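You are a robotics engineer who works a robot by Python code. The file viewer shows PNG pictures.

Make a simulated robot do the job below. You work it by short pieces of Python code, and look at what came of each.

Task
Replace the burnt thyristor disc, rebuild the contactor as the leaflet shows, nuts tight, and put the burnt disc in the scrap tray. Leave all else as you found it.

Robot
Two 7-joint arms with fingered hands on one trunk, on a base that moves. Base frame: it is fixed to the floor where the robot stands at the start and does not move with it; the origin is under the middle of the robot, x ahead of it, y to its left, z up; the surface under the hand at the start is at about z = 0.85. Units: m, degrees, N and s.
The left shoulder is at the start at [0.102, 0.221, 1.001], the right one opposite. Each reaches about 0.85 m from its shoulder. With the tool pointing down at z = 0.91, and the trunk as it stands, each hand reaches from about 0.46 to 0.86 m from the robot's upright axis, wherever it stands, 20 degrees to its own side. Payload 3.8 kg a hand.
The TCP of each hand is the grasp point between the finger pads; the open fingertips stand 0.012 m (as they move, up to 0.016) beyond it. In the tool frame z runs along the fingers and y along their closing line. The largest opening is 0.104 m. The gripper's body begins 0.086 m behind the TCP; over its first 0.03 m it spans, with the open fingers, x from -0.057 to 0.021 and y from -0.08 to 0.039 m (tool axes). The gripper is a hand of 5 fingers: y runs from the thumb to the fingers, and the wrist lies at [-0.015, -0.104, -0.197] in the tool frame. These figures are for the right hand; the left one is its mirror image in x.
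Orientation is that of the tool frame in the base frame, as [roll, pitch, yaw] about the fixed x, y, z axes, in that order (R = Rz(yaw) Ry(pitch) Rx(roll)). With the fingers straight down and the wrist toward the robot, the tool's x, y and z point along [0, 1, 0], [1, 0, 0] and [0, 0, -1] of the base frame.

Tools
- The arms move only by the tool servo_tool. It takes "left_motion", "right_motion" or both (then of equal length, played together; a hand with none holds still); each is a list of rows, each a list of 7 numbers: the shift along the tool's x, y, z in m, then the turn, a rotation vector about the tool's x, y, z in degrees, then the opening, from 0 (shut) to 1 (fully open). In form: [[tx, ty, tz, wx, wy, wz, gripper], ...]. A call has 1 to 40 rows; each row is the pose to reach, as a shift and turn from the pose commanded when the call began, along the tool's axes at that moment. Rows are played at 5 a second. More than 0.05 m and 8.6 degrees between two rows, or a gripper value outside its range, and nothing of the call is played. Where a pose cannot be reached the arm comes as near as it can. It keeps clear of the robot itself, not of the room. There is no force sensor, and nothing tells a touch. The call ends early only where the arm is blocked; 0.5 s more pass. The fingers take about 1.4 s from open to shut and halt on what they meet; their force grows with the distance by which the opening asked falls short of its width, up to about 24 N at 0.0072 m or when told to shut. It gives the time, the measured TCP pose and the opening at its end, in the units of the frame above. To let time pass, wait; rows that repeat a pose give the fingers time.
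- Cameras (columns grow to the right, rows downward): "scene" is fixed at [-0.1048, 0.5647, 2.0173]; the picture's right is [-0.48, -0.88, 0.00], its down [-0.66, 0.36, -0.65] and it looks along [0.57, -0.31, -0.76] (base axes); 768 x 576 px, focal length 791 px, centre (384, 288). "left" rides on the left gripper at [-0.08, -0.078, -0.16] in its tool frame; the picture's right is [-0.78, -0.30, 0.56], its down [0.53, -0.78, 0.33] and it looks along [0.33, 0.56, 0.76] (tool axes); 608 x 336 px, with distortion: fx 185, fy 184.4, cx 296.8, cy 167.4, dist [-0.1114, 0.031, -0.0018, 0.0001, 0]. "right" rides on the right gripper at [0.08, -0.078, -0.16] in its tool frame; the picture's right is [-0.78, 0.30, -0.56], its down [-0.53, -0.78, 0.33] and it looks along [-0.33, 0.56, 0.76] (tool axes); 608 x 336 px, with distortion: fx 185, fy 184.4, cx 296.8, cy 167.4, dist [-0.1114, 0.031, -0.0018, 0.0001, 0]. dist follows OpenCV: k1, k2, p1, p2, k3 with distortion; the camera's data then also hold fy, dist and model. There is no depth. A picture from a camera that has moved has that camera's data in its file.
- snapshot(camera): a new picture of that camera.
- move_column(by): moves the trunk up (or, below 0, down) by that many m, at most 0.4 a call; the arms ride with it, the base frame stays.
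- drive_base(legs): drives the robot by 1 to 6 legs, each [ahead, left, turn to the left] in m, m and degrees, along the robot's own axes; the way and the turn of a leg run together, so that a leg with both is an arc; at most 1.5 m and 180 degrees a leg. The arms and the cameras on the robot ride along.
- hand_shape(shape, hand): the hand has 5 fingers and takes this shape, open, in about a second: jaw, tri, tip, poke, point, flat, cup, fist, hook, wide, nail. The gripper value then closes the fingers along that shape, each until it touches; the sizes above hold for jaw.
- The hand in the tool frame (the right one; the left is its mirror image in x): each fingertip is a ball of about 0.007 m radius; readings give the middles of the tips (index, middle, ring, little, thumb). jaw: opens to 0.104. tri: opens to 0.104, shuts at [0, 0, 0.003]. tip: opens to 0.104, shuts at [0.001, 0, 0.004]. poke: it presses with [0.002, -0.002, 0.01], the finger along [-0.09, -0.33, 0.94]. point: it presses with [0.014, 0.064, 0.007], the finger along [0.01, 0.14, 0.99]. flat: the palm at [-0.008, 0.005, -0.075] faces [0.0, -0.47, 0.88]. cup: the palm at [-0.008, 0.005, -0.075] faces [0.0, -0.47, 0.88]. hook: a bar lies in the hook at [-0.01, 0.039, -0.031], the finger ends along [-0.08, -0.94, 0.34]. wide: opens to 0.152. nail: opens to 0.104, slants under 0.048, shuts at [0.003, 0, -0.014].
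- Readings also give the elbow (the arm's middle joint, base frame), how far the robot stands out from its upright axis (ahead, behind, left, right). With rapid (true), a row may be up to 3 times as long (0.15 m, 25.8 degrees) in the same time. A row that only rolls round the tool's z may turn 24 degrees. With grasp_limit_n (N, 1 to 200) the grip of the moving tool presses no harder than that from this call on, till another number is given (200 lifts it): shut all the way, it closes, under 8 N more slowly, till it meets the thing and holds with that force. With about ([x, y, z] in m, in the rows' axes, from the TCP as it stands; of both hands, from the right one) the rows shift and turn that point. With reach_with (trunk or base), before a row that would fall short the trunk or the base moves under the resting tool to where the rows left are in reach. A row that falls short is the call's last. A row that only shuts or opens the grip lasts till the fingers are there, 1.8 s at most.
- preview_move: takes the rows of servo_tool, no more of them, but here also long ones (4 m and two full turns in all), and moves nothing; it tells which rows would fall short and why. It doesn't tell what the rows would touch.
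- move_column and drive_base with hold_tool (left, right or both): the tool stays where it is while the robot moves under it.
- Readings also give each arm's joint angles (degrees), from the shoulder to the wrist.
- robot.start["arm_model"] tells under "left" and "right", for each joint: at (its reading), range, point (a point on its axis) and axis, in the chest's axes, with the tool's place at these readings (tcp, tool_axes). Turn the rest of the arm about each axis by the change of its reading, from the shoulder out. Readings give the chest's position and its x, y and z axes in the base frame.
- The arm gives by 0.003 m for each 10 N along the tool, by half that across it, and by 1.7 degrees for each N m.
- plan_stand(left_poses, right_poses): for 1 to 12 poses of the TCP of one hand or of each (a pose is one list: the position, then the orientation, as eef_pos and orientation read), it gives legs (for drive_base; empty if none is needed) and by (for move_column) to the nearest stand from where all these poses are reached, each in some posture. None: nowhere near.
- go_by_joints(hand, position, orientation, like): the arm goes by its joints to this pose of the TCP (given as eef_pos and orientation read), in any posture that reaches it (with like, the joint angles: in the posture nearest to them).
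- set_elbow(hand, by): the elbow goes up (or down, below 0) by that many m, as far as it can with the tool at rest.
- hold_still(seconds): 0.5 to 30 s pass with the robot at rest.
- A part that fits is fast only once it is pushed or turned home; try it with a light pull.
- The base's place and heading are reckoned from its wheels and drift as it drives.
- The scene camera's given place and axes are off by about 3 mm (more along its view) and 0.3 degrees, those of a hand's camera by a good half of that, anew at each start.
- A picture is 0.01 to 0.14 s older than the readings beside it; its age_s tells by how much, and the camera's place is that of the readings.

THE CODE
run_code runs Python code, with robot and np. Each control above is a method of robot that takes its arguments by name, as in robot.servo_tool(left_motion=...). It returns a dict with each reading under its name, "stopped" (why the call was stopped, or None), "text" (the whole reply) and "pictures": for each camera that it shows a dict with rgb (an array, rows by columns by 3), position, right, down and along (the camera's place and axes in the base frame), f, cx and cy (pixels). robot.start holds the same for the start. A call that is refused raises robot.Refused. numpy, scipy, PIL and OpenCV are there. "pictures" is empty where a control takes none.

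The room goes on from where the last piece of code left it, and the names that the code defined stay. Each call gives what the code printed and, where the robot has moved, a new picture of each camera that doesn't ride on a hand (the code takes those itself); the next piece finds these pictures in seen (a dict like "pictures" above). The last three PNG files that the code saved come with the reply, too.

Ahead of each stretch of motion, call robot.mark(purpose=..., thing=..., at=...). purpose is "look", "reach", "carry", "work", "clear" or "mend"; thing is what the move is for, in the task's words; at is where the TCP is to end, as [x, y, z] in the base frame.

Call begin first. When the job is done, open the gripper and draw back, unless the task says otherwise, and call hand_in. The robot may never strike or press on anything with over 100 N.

Request:
begin()

```text
The code runs in /workdir/runs/start0.
time_s: 0.0
left_eef_pos: [0.3617, 0.3651, 1.1165]
left_orientation: [179.9, 0.0, 90.0]
left_gripper_width: 0.1037
left_shape: jaw
left_fingertips: [[-0.0055, 0.0579, 0.0026], [0.0111, 0.0587, 0.004], [0.028, 0.0599, -0.0004], [0.0426, 0.0568, -0.0185], [-0.0001, -0.0598, 0.0017]]
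left_joint angles: [38.5, 94.7, 42.4, 115.5, 105.6, -110.1, 30.8]
left_elbow: [0.107, 0.5103, 1.0507]
right_eef_pos: [0.5736, 0.008, 1.1275]
right_orientation: [180.0, 0.0, 89.9]
right_gripper_width: 0.1037
right_shape: jaw
right_fingertips: [[0.0065, 0.0581, 0.0031], [-0.0108, 0.0589, 0.0038], [-0.0277, 0.0593, -0.0001], [-0.0436, 0.0576, -0.02], [0.0, -0.0583, 0.0015]]
right_joint angles: [134.6, 11.7, -66.5, 72.8, -107.5, 106.4, -123.8]
right_elbow: [0.3653, -0.2533, 1.1386]
trunk travel left (down, up): [-0.1, 0.356]
robot x, y, heading: [-0.0054, -0.0011, -0.0]
stands out: [0.649, 0.316, 0.577, 0.331]
chest position: [0.0649, -0.0002, 1.0131]
chest axes: [[0.9459, 0.0, -0.3246], [0.0, 1.0, -0.0001], [0.3246, 0.0001, 0.9459]]
at 0 s; pictures: scene
```

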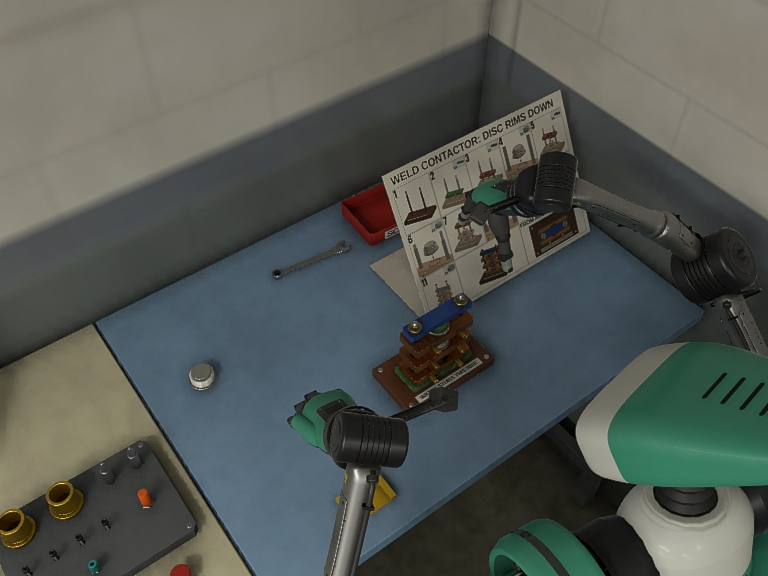

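```python
from PIL import Image
import cv2, json
print(robot.start.keys())
for c in ['scene','left','right']:
    r=robot.snapshot(camera=c)
    p=r['pictures'][c]
    print(c,{k:v for k,v in p.items() if k!='rgb'})
    im=Image.fromarray(p['rgb'])
    if c=='scene':
        im.save('scene0.png')
        im.crop((330,80,630,430)).resize((1200,1400),Image.LANCZOS).save('sc_crop.png')
    else:
        im.resize((1216,672),Image.LANCZOS).save(c+'0.png')
print(robot.start['arm_model'])
print(robot.start['text'])
```

```text
dict_keys(['stopped', 'text', 'time_s', 'left_eef_pos', 'left_orientation', 'left_gripper_width', 'left_shape', 'left_fingertips', 'left_joint angles', 'left_elbow', 'right_eef_pos', 'right_orientation', 'right_gripper_width', 'right_shape', 'right_fingertips', 'right_joint angles', 'right_elbow', 'trunk travel left (down, up)', 'robot x, y, heading', 'stands out', 'chest position', 'chest axes', 'pictures', 'arm_model'])
scene {'position': array([-0.1048,  0.5647,  2.0173]), 'right': array([-0.4812, -0.8766,  0.    ]), 'down': array([-0.6642,  0.3645, -0.6527]), 'along': array([ 0.5722, -0.314 , -0.7576]), 'f': 791.3, 'cx': 384.0, 'cy': 288.0, 'age_s': 0.067}
left {'position': array([0.2837, 0.2831, 1.2743]), 'right': array([-0.2958, -0.7765, -0.5563]), 'down': array([-0.7775,  0.534 , -0.3321]), 'along': array([ 0.555 ,  0.3343, -0.7617]), 'f': 185.0, 'cx': 296.8, 'cy': 167.4, 'fy': 184.4, 'dist': array([-1.114e-01,  3.100e-02, -1.800e-03,  1.000e-04,  0.000e+00]), 'model': 'radial', 'age_s': 0.038}
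right {'position': array([0.4959, 0.0891, 1.2872]), 'right': array([ 0.2958, -0.7759,  0.5571]), 'down': array([-0.7766, -0.5349, -0.3327]), 'along': array([ 0.5563, -0.3343, -0.7608]), 'f': 185.0, 'cx': 296.8, 'cy': 167.4, 'fy': 184.4, 'dist': array([-1.114e-01,  3.100e-02, -1.800e-03,  1.000e-04,  0.000e+00]), 'model': 'radial', 'age_s': 0.039}
{'left': {'at': [38.46, 94.74, 42.39, 115.55, 105.59, -110.14, 30.75], 'range': [[-66.0, 170.0], [-23.0, 147.0], [-147.0, 147.0], [2.0, 144.0], [-164.0, 164.0], [-115.0, 115.0], [-172.0, 172.0]], 'point': [[0.0396, 0.152, 0.0002], [0.0396, 0.221, 0.0002], [0.0351, 0.3083, 0.0059], [0.0293, 0.5103, 0.0483], [0.0475, 0.4858, 0.153], [0.0846, 0.3787, 0.3451], [0.1302, 0.3787, 0.3142]], 'axis': [[0.0, -1.0, -0.0001], [0.7828, 0.0, 0.6222], [0.0515, -0.9966, -0.0649], [0.9858, 0.0611, -0.1566], [-0.1666, 0.4802, -0.8612], [-0.2867, -0.8593, -0.4236], [-0.8284, 0.0002, 0.5602]], 'slides': [False, False, False, False, False, False, False], 'tcp': [0.2474, 0.3637, 0.1924], 'tool_axes': [[0.0003, 1.0, 0.0], [0.9459, -0.0003, 0.3245], [0.3245, -0.0001, -0.9459]]}, 'right': {'at': [134.56, 11.74, -66.46, 72.81, -107.54, 106.37, -123.78], 'range': [[-66.0, 170.0], [-23.0, 147.0], [-147.0, 147.0], [2.0, 144.0], [-164.0, 164.0], [-115.0, 115.0], [-172.0, 172.0]], 'point': [[0.0396, -0.1522, 0.0002], [0.0396, -0.2212, 0.0001], [0.1007, -0.239, 0.0604], [0.2389, -0.2541, 0.2131], [0.2668, -0.184, 0.2919], [0.2813, -0.0062, 0.4257], [0.3269, -0.0062, 0.3949]], 'axis': [[0.0, -1.0, -0.0001], [0.7019, 0.0001, -0.7123], [0.6974, -0.2034, 0.6872], [-0.7013, -0.3911, 0.596], [0.0652, 0.7973, 0.6], [-0.4655, 0.5561, -0.6885], [0.8285, 0.0001, -0.56]], 'slides': [False, False, False, False, False, False, False], 'tcp': [0.4441, 0.0089, 0.273], 'tool_axes':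 [[0.0, 1.0, 0.0002], [0.9459, 0.0, 0.3246], [0.3246, 0.0002, -0.9459]]}}
time_s: 0.0
left_eef_pos: [0.3617, 0.3651, 1.1165]
left_orientation: [179.9, 0.0, 90.0]
left_gripper_width: 0.1037
left_shape: jaw
left_fingertips: [[-0.0055, 0.0579, 0.0026], [0.0111, 0.0587, 0.004], [0.028, 0.0599, -0.0004], [0.0426, 0.0568, -0.0185], [-0.0001, -0.0598, 0.0017]]
left_joint angles: [38.5, 94.7, 42.4, 115.5, 105.6, -110.1, 30.8]
left_elbow: [0.107, 0.5103, 1.0507]
right_eef_pos: [0.5736, 0.008, 1.1275]
right_orientation: [180.0, 0.0, 89.9]
right_gripper_width: 0.1037
right_shape: jaw
right_fingertips: [[0.0065, 0.0581, 0.0031], [-0.0108, 0.0589, 0.0038], [-0.0277, 0.0593, -0.0001], [-0.0436, 0.0576, -0.02], [0.0, -0.0583, 0.0015]]
right_joint angles: [134.6, 11.7, -66.5, 72.8, -107.5, 106.4, -123.8]
right_elbow: [0.3653, -0.2533, 1.1386]
trunk travel left (down, up): [-0.1, 0.356]
robot x, y, heading: [-0.0054, -0.0011, -0.0]
stands out: [0.649, 0.316, 0.577, 0.331]
chest position: [0.0649, -0.0002, 1.0131]
chest axes: [[0.9459, 0.0, -0.3246], [0.0, 1.0, -0.0001], [0.3246, 0.0001, 0.9459]]
at 0 s; pictures: sc_crop.png, left0.png, right0.png
```

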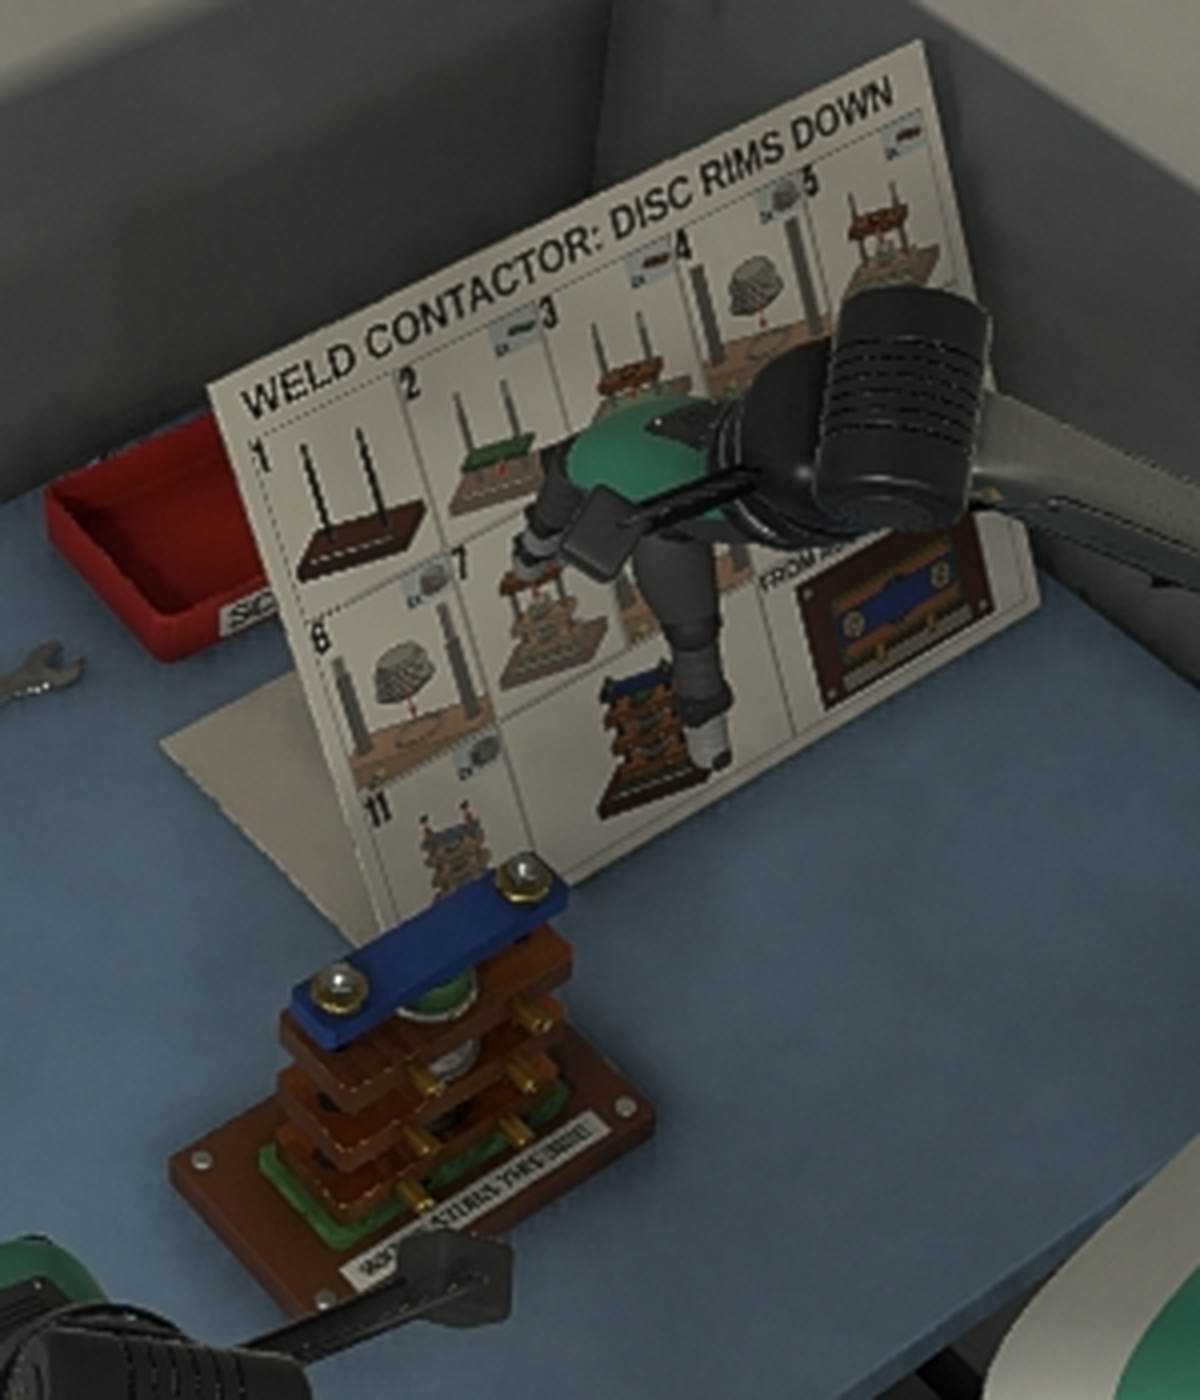

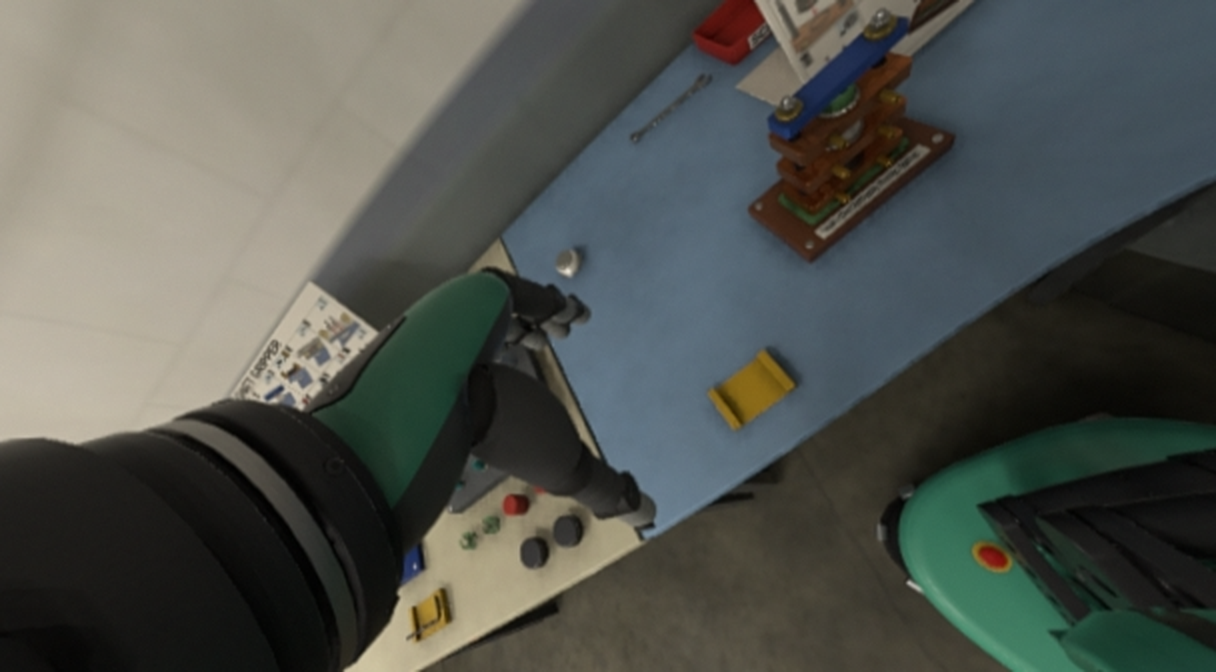

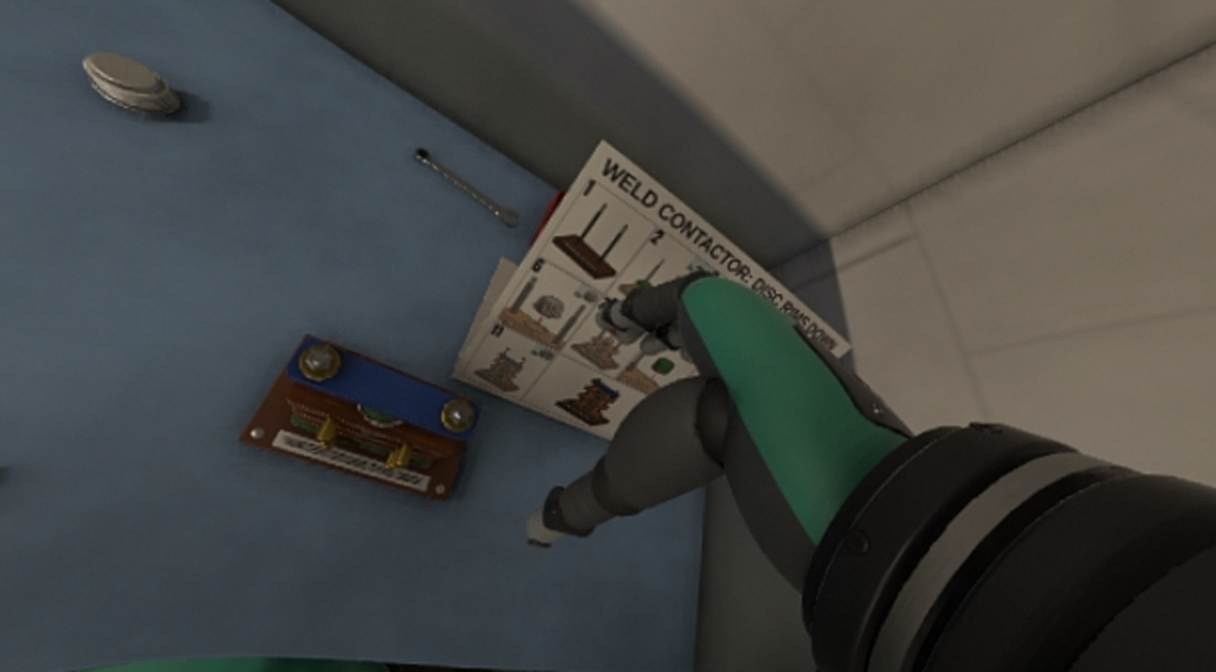

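```python
from scipy.spatial.transform import Rotation as Rot
import time, pickle
np.set_printoptions(precision=4,suppress=True,linewidth=160)
def snap(c):
    return robot.snapshot(camera=c)['pictures'][c]
def Rcam(p):
    R=np.stack([p['right'],p['down'],p['along']],1)
    u,s,vt=np.linalg.svd(R); return u@vt
def Kd(p):
    K=np.array([[p['f'],0,p['cx']],[0,p.get('fy',p['f']),p['cy']],[0,0,1.]])
    d=np.array(p.get('dist',np.zeros(5)),float)
    return K,d
def proj(p,X):
    X=np.atleast_2d(np.array(X,float)); K,d=Kd(p)
    Xc=(X-p['position'])@Rcam(p)
    uv,_=cv2.projectPoints(Xc.reshape(-1,1,3),np.zeros(3),np.zeros(3),K,d)
    return uv.reshape(-1,2)
def ray(p,uv):
    K,d=Kd(p)
    n=cv2.undistortPointsIter(np.array(uv,float).reshape(-1,1,2),K,d,None,None,(3,100,1e-10)).reshape(-1,2)
    v=np.c_[n,np.ones(len(n))]@Rcam(p).T
    return v/np.linalg.norm(v,axis=1,keepdims=True)
def onz(p,uv,z):
    v=ray(p,uv); t=(z-p['position'][2])/v[:,2]
    return (p['position']+v*t[:,None]).squeeze()
def tri(obs):
    A=np.zeros((3,3));b=np.zeros(3)
    for p,uv in obs:
        v=ray(p,uv)[0]; M=np.eye(3)-np.outer(v,v); A+=M; b+=M@p['position']
    X=np.linalg.solve(A,b)
    return X,[ (proj(p,X)[0]-np.array(uv)).round(2) for p,uv in obs]
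from PIL import ImageDraw
def crop(p,box,s,name,gain=1.0,grid=10,pts=None,gamma=1.0):
    a=p['rgb'] if isinstance(p,dict) else p
    a=(255*np.clip(a.astype(float)/255*gain,0,1)**gamma).astype(np.uint8)
    im=Image.fromarray(a).crop(box).resize(((box[2]-box[0])*s,(box[3]-box[1])*s),Image.BICUBIC)
    d=ImageDraw.Draw(im)
    if grid:
        for u in range((box[0]//grid+1)*grid,box[2],grid):
            x=(u-box[0]+.5)*s; d.line([x,0,x,8],fill='yellow'); d.text((x-8,9),str(u),fill='yellow')
        for v in range((box[1]//grid+1)*grid,box[3],grid):
            y=(v-box[1]+.5)*s; d.line([0,y,8,y],fill='yellow'); d.text((10,y-5),str(v),fill='yellow')
    if pts is not None:
        for q in np.atleast_2d(pts):
            x=(q[0]-box[0]+.5)*s;y=(q[1]-box[1]+.5)*s
            d.ellipse([x-1.5,y-1.5,x+1.5,y+1.5],fill='magenta')
    if name: im.save(name)
    return im
S0=snap('scene');L0=snap('left');R0=snap('right')
crop(S0,(365,280,505,420),8,'a.png',1.6)
crop(L0,(365,0,495,135),8,'b.png',1.4)
crop(R0,(110,155,250,260),8,'c.png',1.8)
```

```text
at 0 s; pictures: a.png, b.png, c.png
```

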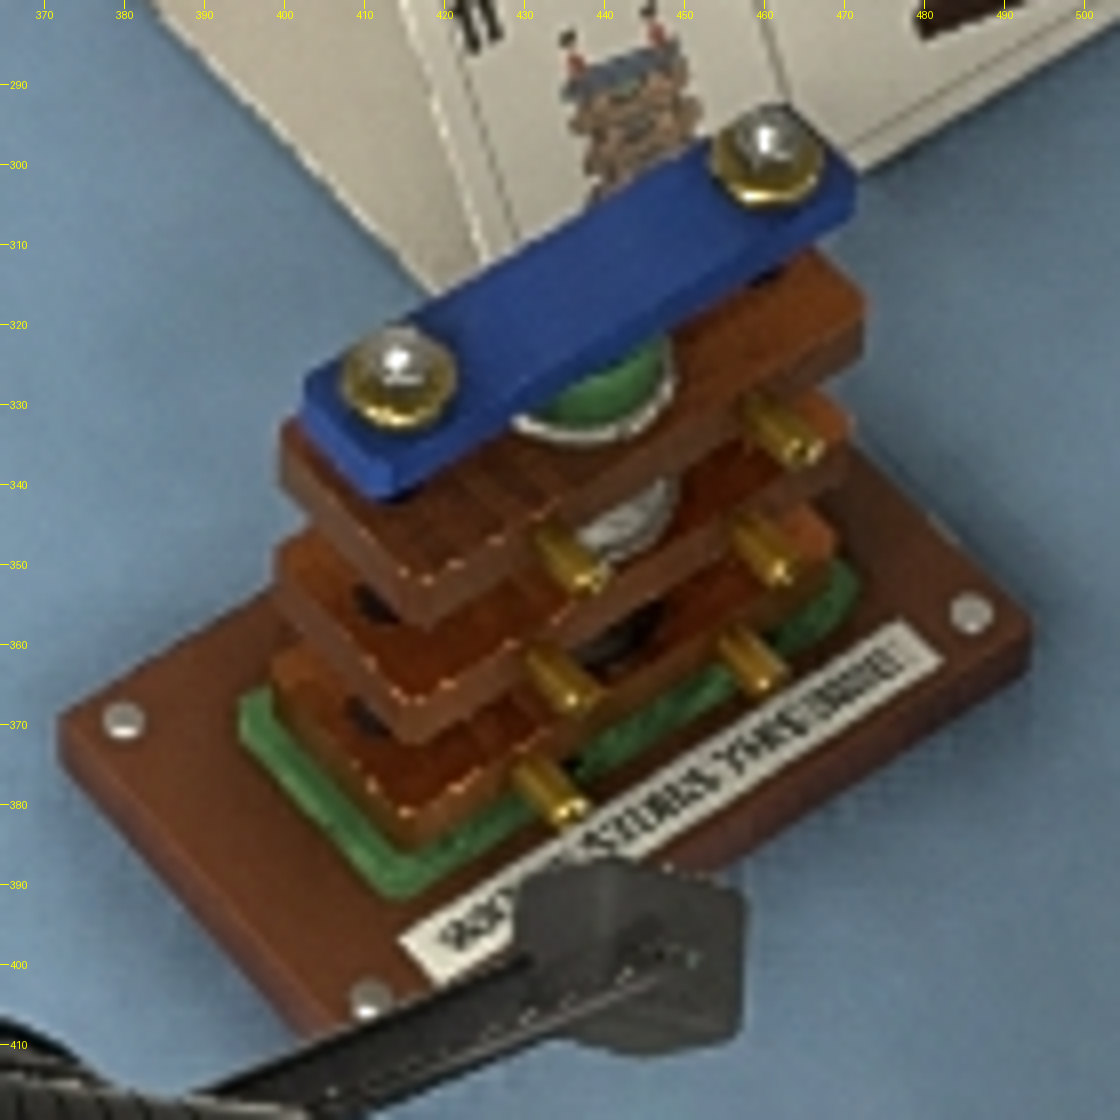

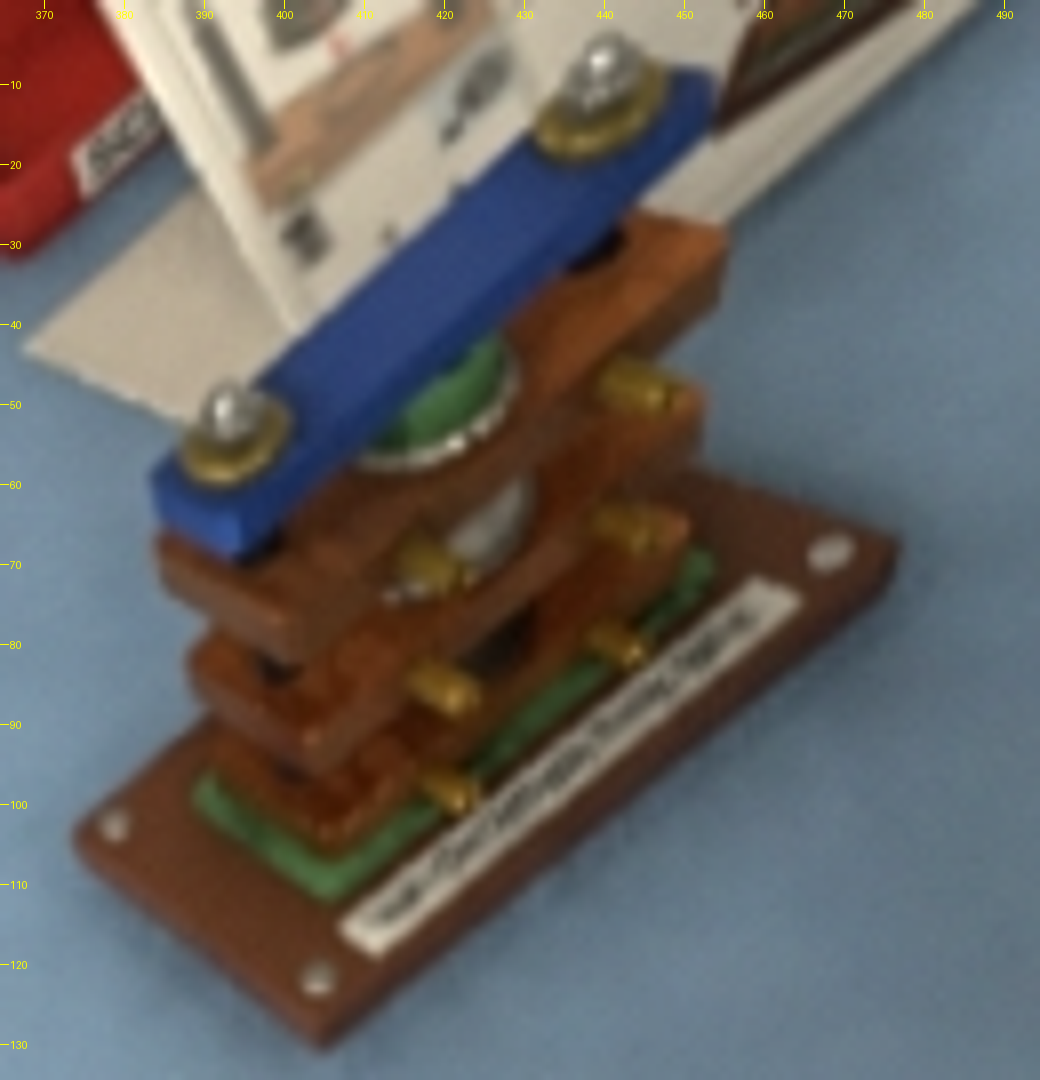

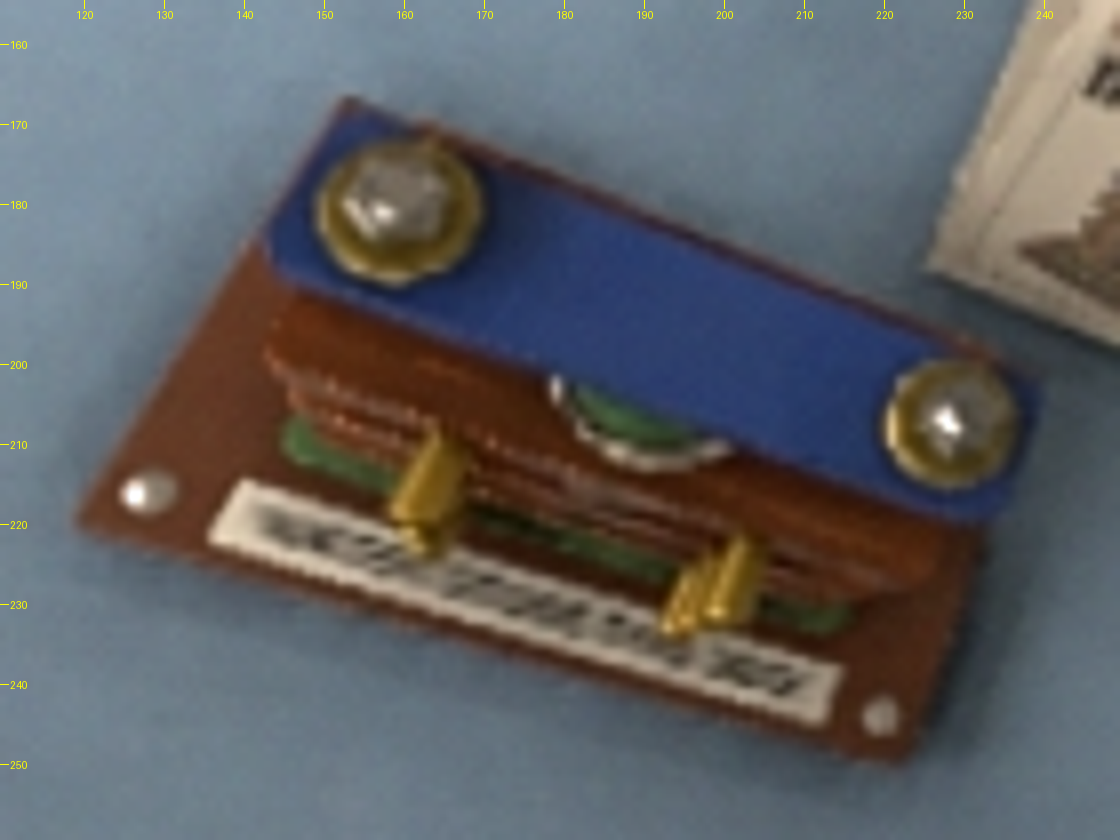

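```python
def warp(p,quad,W,H,name,gain=1.5):
    M=cv2.getPerspectiveTransform(np.float32([[0,0],[W,0],[W,H],[0,H]]),np.float32(quad))
    a=cv2.warpPerspective(p['rgb'],M,(W,H),flags=cv2.INTER_CUBIC|cv2.WARP_INVERSE_MAP)
    Image.fromarray(np.clip(a*gain,0,255).astype(np.uint8)).save(name)
leafq=[(382,176),(560,90),(590,231),(430,322)]
warp(S0,leafq,1500,1200,'a.png')
i1=crop(S0,(260,225,365,290),8,None,1.6); i2=crop(S0,(180,350,225,400),10,None,1.4); i3=crop(R0,(30,15,110,70),8,None,1.8);i4=crop(L0,(270,115,300,145),14,None,1.2)
im=Image.new('RGB',(1300,1000)); im.paste(i1,(0,0)); im.paste(i2,(845,0)); im.paste(i3,(0,530)); im.paste(i4,(700,530)); im.save('b.png')
crop(R0,(220,60,430,230),6,'c.png',1.8)
print('nutL',tri([(S0,(414.3,324.5)),(L0,(393.3,51)),(R0,(158.6,179.6))]))
print('nutR',tri([(S0,(460.8,296.6)),(L0,(439.7,7.5)),(R0,(228.8,206.8))]))
print('washL',tri([(S0,(414.2,326.3)),(L0,(393.8,53.5)),(R0,(159.3,180.5))]))
print('washR',tri([(S0,(460.4,298.8)),(L0,(439.5,12.5)),(R0,(228.6,207.3))]))
print('screw FL',tri([(S0,(410.8,404.5)),(L0,(404.2,121.8)),(R0,(127.9,216))]))
print('screw FR',tri([(S0,(485.8,356)),(L0,(468.3,68.5)),(R0,(219.6,244))]))
print('screw BL',tri([(S0,(379.8,369.5)),(L0,(378.6,102.8))]))
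```

```text
nutL (array([0.5565, 0.1446, 1.0193]), [array([0.99, 0.38]), array([1.  , 0.13]), array([-0.49, -2.62])])
nutR (array([0.5683, 0.0509, 1.0226]), [array([0.24, 0.45]), array([ 2.32, -1.04]), array([-0.64, -2.36])])
washL (array([0.5572, 0.1443, 1.0135]), [array([0.93, 0.48]), array([0.97, 0.03]), array([-0.43, -2.49])])
washR (array([0.5703, 0.0493, 1.0131]), [array([0.39, 0.79]), array([ 2.09, -1.17]), array([-0.51, -2.41])])
screw FL (array([0.5085, 0.1747, 0.8744]), [array([ 0.85, -0.4 ]), array([0.89, 0.58]), array([-0.46, -1.79])])
screw FR (array([0.5307, 0.0097, 0.8764]), [array([ 0.18, -0.15]), array([ 1.93, -0.29]), array([-0.67, -1.52])])
screw BL (array([0.5982, 0.1872, 0.8722]), [array([ 0.03, -0.05]), array([-0.01,  0.04])])
at 0 s; pictures: a.png, b.png, c.png
```

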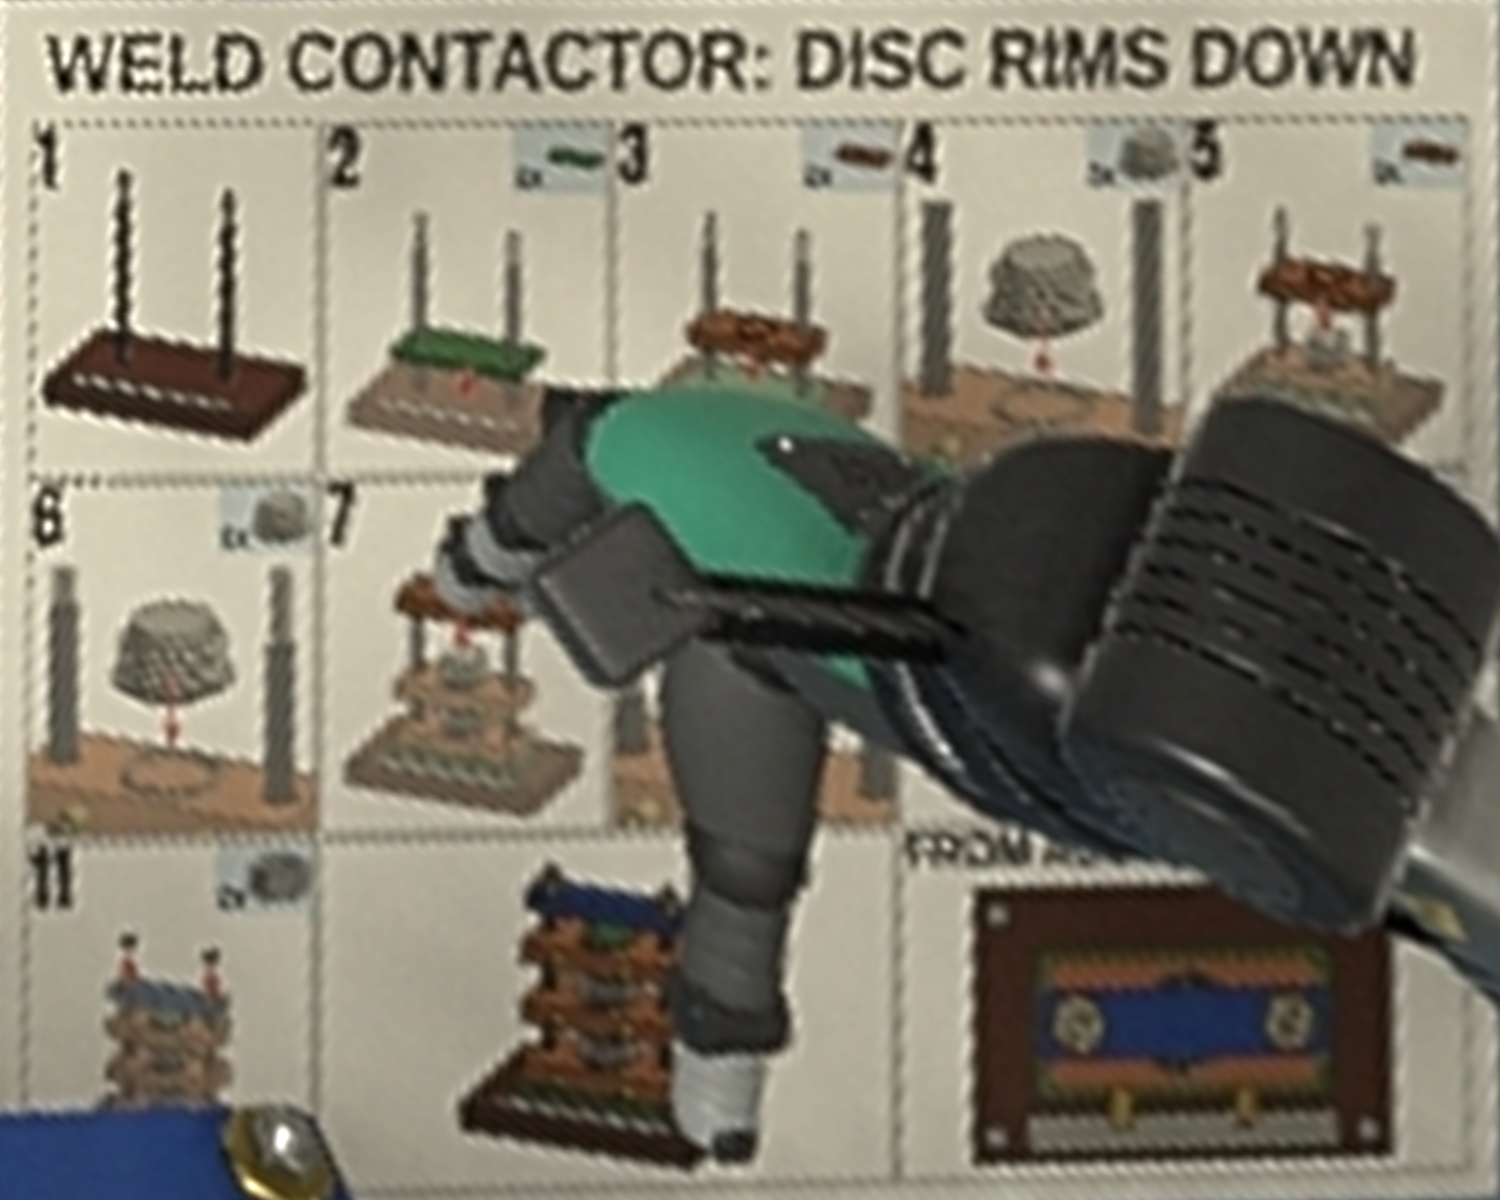

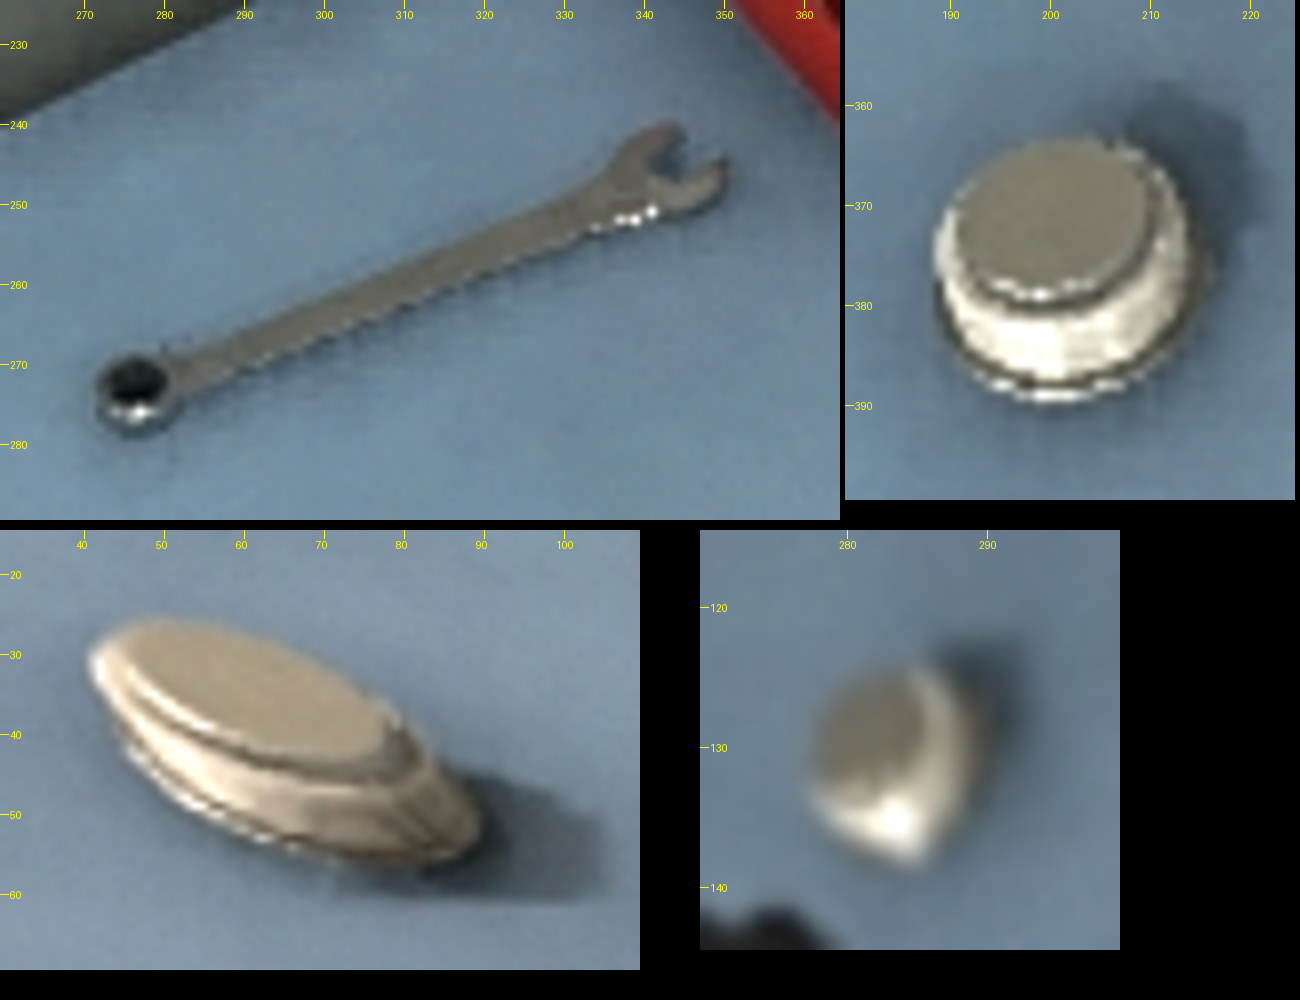

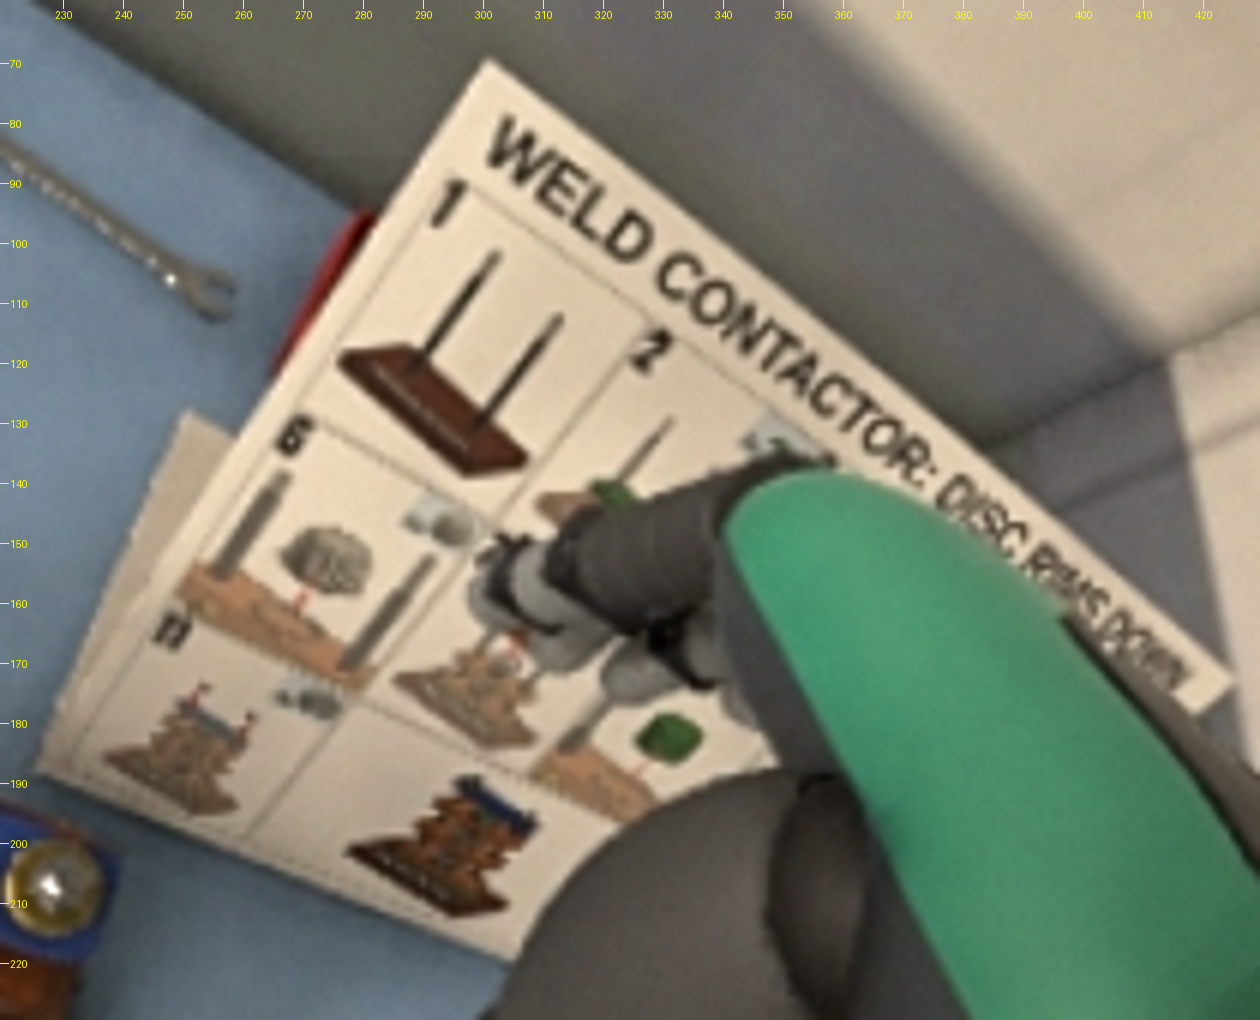

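```python
for n,uv,z in [('ring',(276.5,273),.858),('open',(345,246),.855),('disc top',(200.2,371),.877),('tray FL bottom',(372,245),.85),('tray FL top',(370,234),.885),('tray BL top',(342,202),.885),
  ('leaf foot BL',(370,266),.85),('leaf bottom R',(590,231),.85),('table front1',(365,565),.85),('table front2',(703,313),.85),('table back L',(96,323),.85),('table back',(340,203),.85),('table left front',(253,574),.85),('yellow',(396,494),.86)]:
    print(n,onz(S0,uv,z))
print('ring',tri([(S0,(276.5,273)),(L0,(318,68.5)),(R0,(211,77.5))]))
print('disc',tri([(S0,(200.2,371)),(L0,(281.7,129.2)),(R0,(61.5,34.3))]))
print('leaf TL',tri([(S0,(382,176)),(R0,(300.8,69.5))]))
print('leaf TR',tri([(S0,(560,90)),(R0,(424.5,172.5))]))
print('leaf foot',tri([(S0,(370,266)),(R0,(250.8,127.8)),(L0,(367.5,43))]))
print('leaf BL',onz(R0,(225.5,188),.85))
for uv in [(354,196),(368,215),(397,192),(382,175)]: print('yellow',onz(L0,uv,.86))
crop(L0,(340,165,410,225),14,'a.png',1.2)
crop(L0,(170,200,330,336),7,'b.png',1.2)
crop(S0,(330,170,420,260),11,'c.png',1.6)
```

```text
ring [0.9065 0.2507 0.858 ]
open [0.9099 0.0982 0.855 ]
disc top [0.7431 0.4651 0.877 ]
tray FL bottom [0.8902 0.0465 0.85  ]
tray FL top [0.8893 0.0512 0.885 ]
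tray BL top [0.9998 0.0583 0.885 ]
leaf foot BL [0.841  0.0775 0.85  ]
leaf bottom R [ 0.7079 -0.3692  0.85  ]
table front1 [0.311  0.3689 0.85  ]
table front2 [ 0.431  -0.4191  0.85  ]
table back L [0.9607 0.5961 0.85  ]
table back [1.0332 0.0478 0.85  ]
table left front [0.379 0.521 0.85 ]
yellow [0.3843 0.2747 0.86  ]
ring (array([0.9091, 0.2491, 0.8505]), [array([0.58, 1.38]), array([-0.18,  0.05]), array([ 0.7 , -0.64])])
disc (array([0.742 , 0.4633, 0.8749]), [array([1.38, 0.76]), array([-0.76,  0.39]), array([2.04, 0.15])])
leaf TL (array([0.8039, 0.0702, 1.1109]), [array([-0.13,  0.35]), array([ 0.36, -0.09])])
leaf TR (array([ 0.8566, -0.3505,  1.1114]), [array([0.41, 0.26]), array([-0.  , -0.34])])
leaf foot (array([0.839 , 0.0783, 0.8524]), [array([ 0.1, -0. ]), array([-0.09, -0.69]), array([0.56, 0.11])])
leaf BL [0.6469 0.0501 0.85  ]
yellow [0.4261 0.3564 0.86  ]
yellow [0.3737 0.3488 0.86  ]
yellow [0.3878 0.2731 0.86  ]
yellow [0.4363 0.2795 0.86  ]
at 0 s; pictures: a.png, b.png, c.png
```

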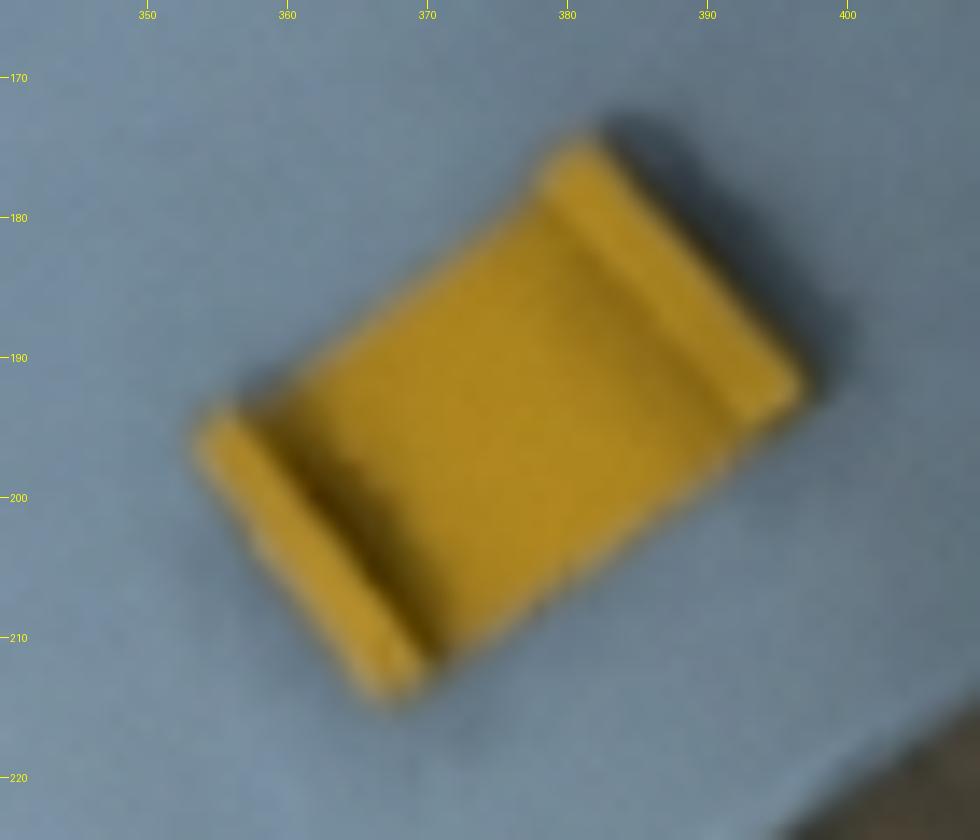

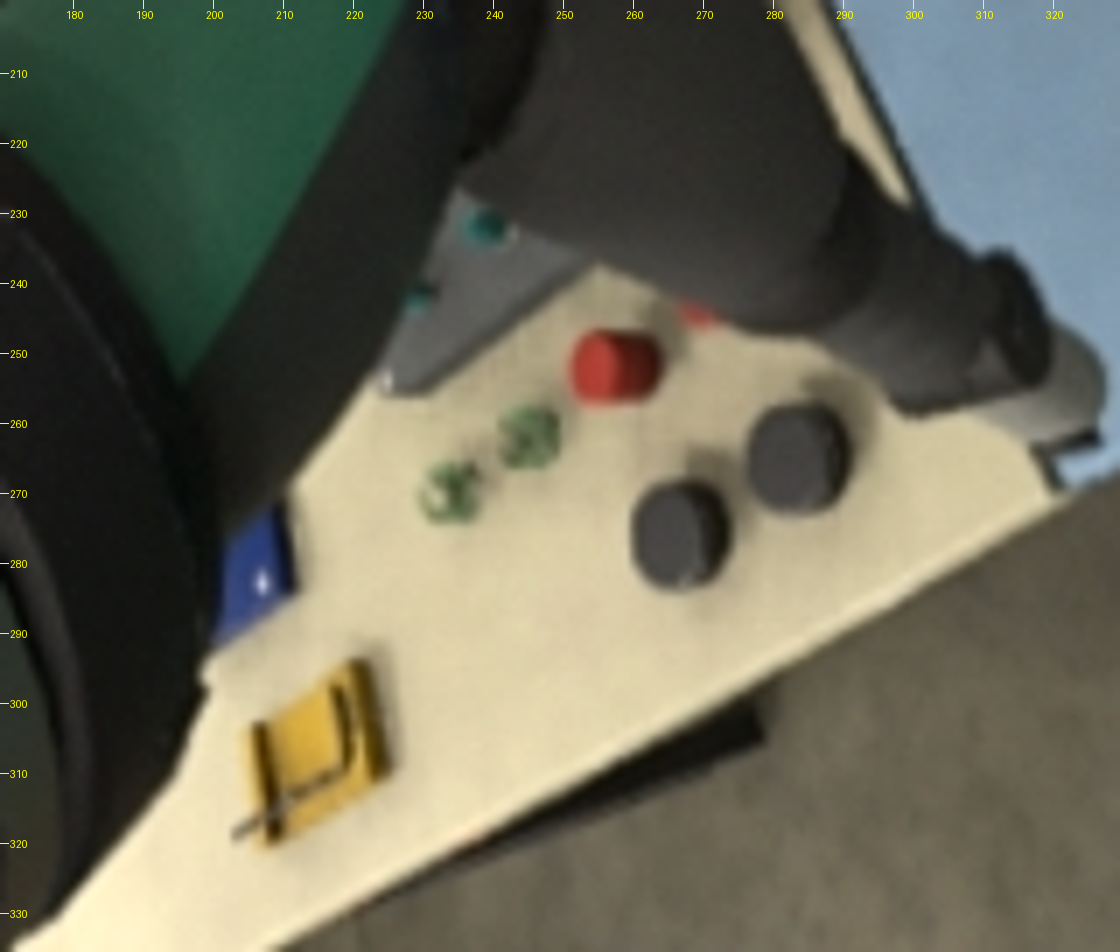

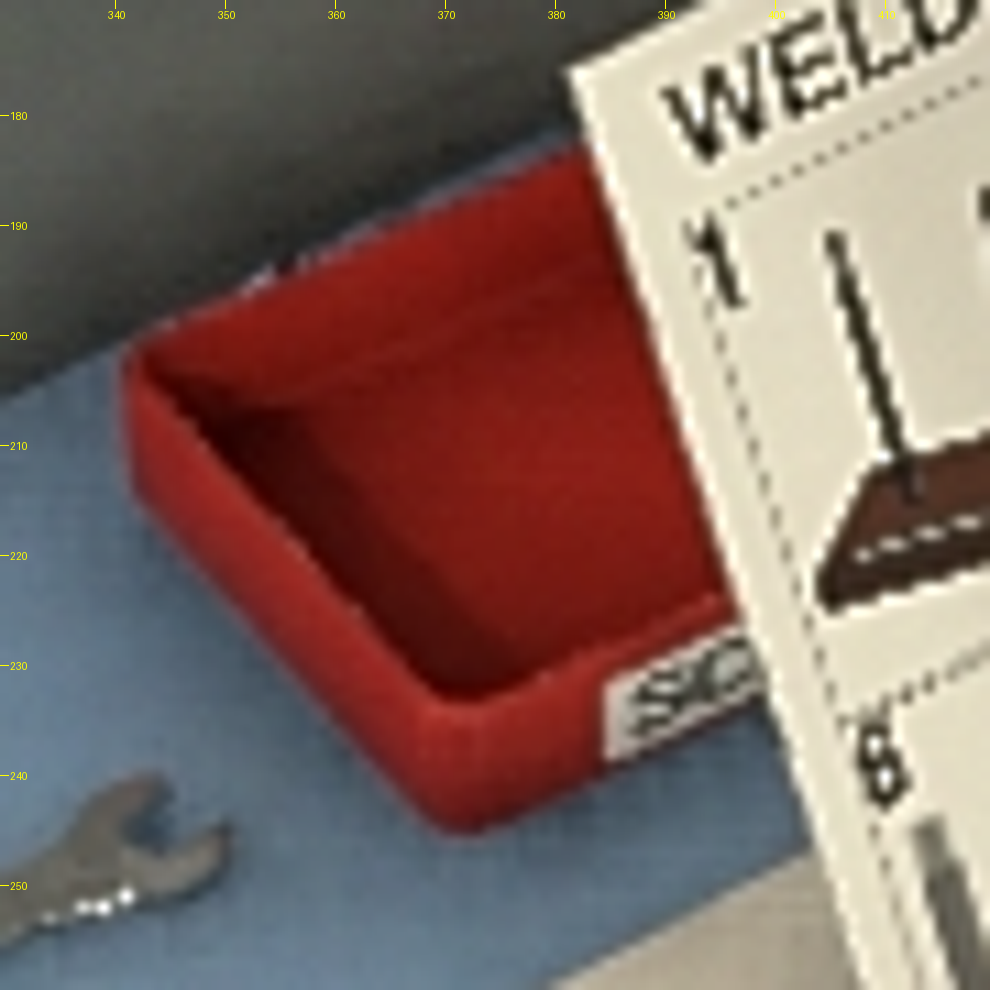

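```python
AM=robot.start['arm_model']
def RPY(o): return Rot.from_euler('xyz',o,degrees=True).as_matrix()
def toRPY(R): return Rot.from_matrix(R).as_euler('xyz',degrees=True)
def Rz(a): return Rot.from_euler('z',a,degrees=True).as_matrix()
def Rx(a): return Rot.from_euler('x',a,degrees=True).as_matrix()
def Ry(a): return Rot.from_euler('y',a,degrees=True).as_matrix()
def Rdown(psi,tilt=0,side=0): return RPY([180,0,psi])@Rx(-tilt)@Ry(side)   # tilt>0: fingers point forward (toward tool +y)
def pose(p,R): return [float(x) for x in list(p)+list(toRPY(R))]
def ps(l=None,r=None):
    k={}
    if l: k['left_poses']=l
    if r: k['right_poses']=r
    try:
        o=robot.plan_stand(**k); return o['text']
    except Exception as e: return 'refused '+str(e)
print(Rdown(90,30)[:,2])
span=pose([.908,.175,.856],Rdown(90))
tray=pose([.94,.0,.90],Rdown(20,30))
disc=pose([.742,.463,.865],Rdown(100))
print('span',ps([span]))
print('tray',ps([tray]))
print('disc',ps([disc]))
nutsR=[pose([.569,.05,1.02],Rdown(a)) for a in (60,100,140,180)]+[pose([.557,.145,1.02],Rdown(a)) for a in (60,100,140,180)]
print('nutsR',ps(None,nutsR))
print('all',ps([span,tray,disc],nutsR))
print('span+nuts',ps([span,disc],nutsR))
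```

```text
[ 0.5   -0.    -0.866]
span legs: [[0.15, 0.0, 0.0], [0.0, 0.0, -15.0]]
by: 0.0
tray legs: [[0.225, 0.0, 0.0], [0.0, 0.0, -30.0]]
by: 0.1
disc legs: [[0.075, 0.075, 0.0]]
by: 0.0
nutsR legs: [[0.075, 0.075, 0.0]]
by: 0.0
all legs: [[0.225, 0.15, 0.0], [0.0, 0.0, -30.0]]
by: 0.1
span+nuts legs: [[0.15, 0.075, 0.0], [0.0, 0.0, -15.0]]
by: 0.0
at 0 s; pictures: scene
```

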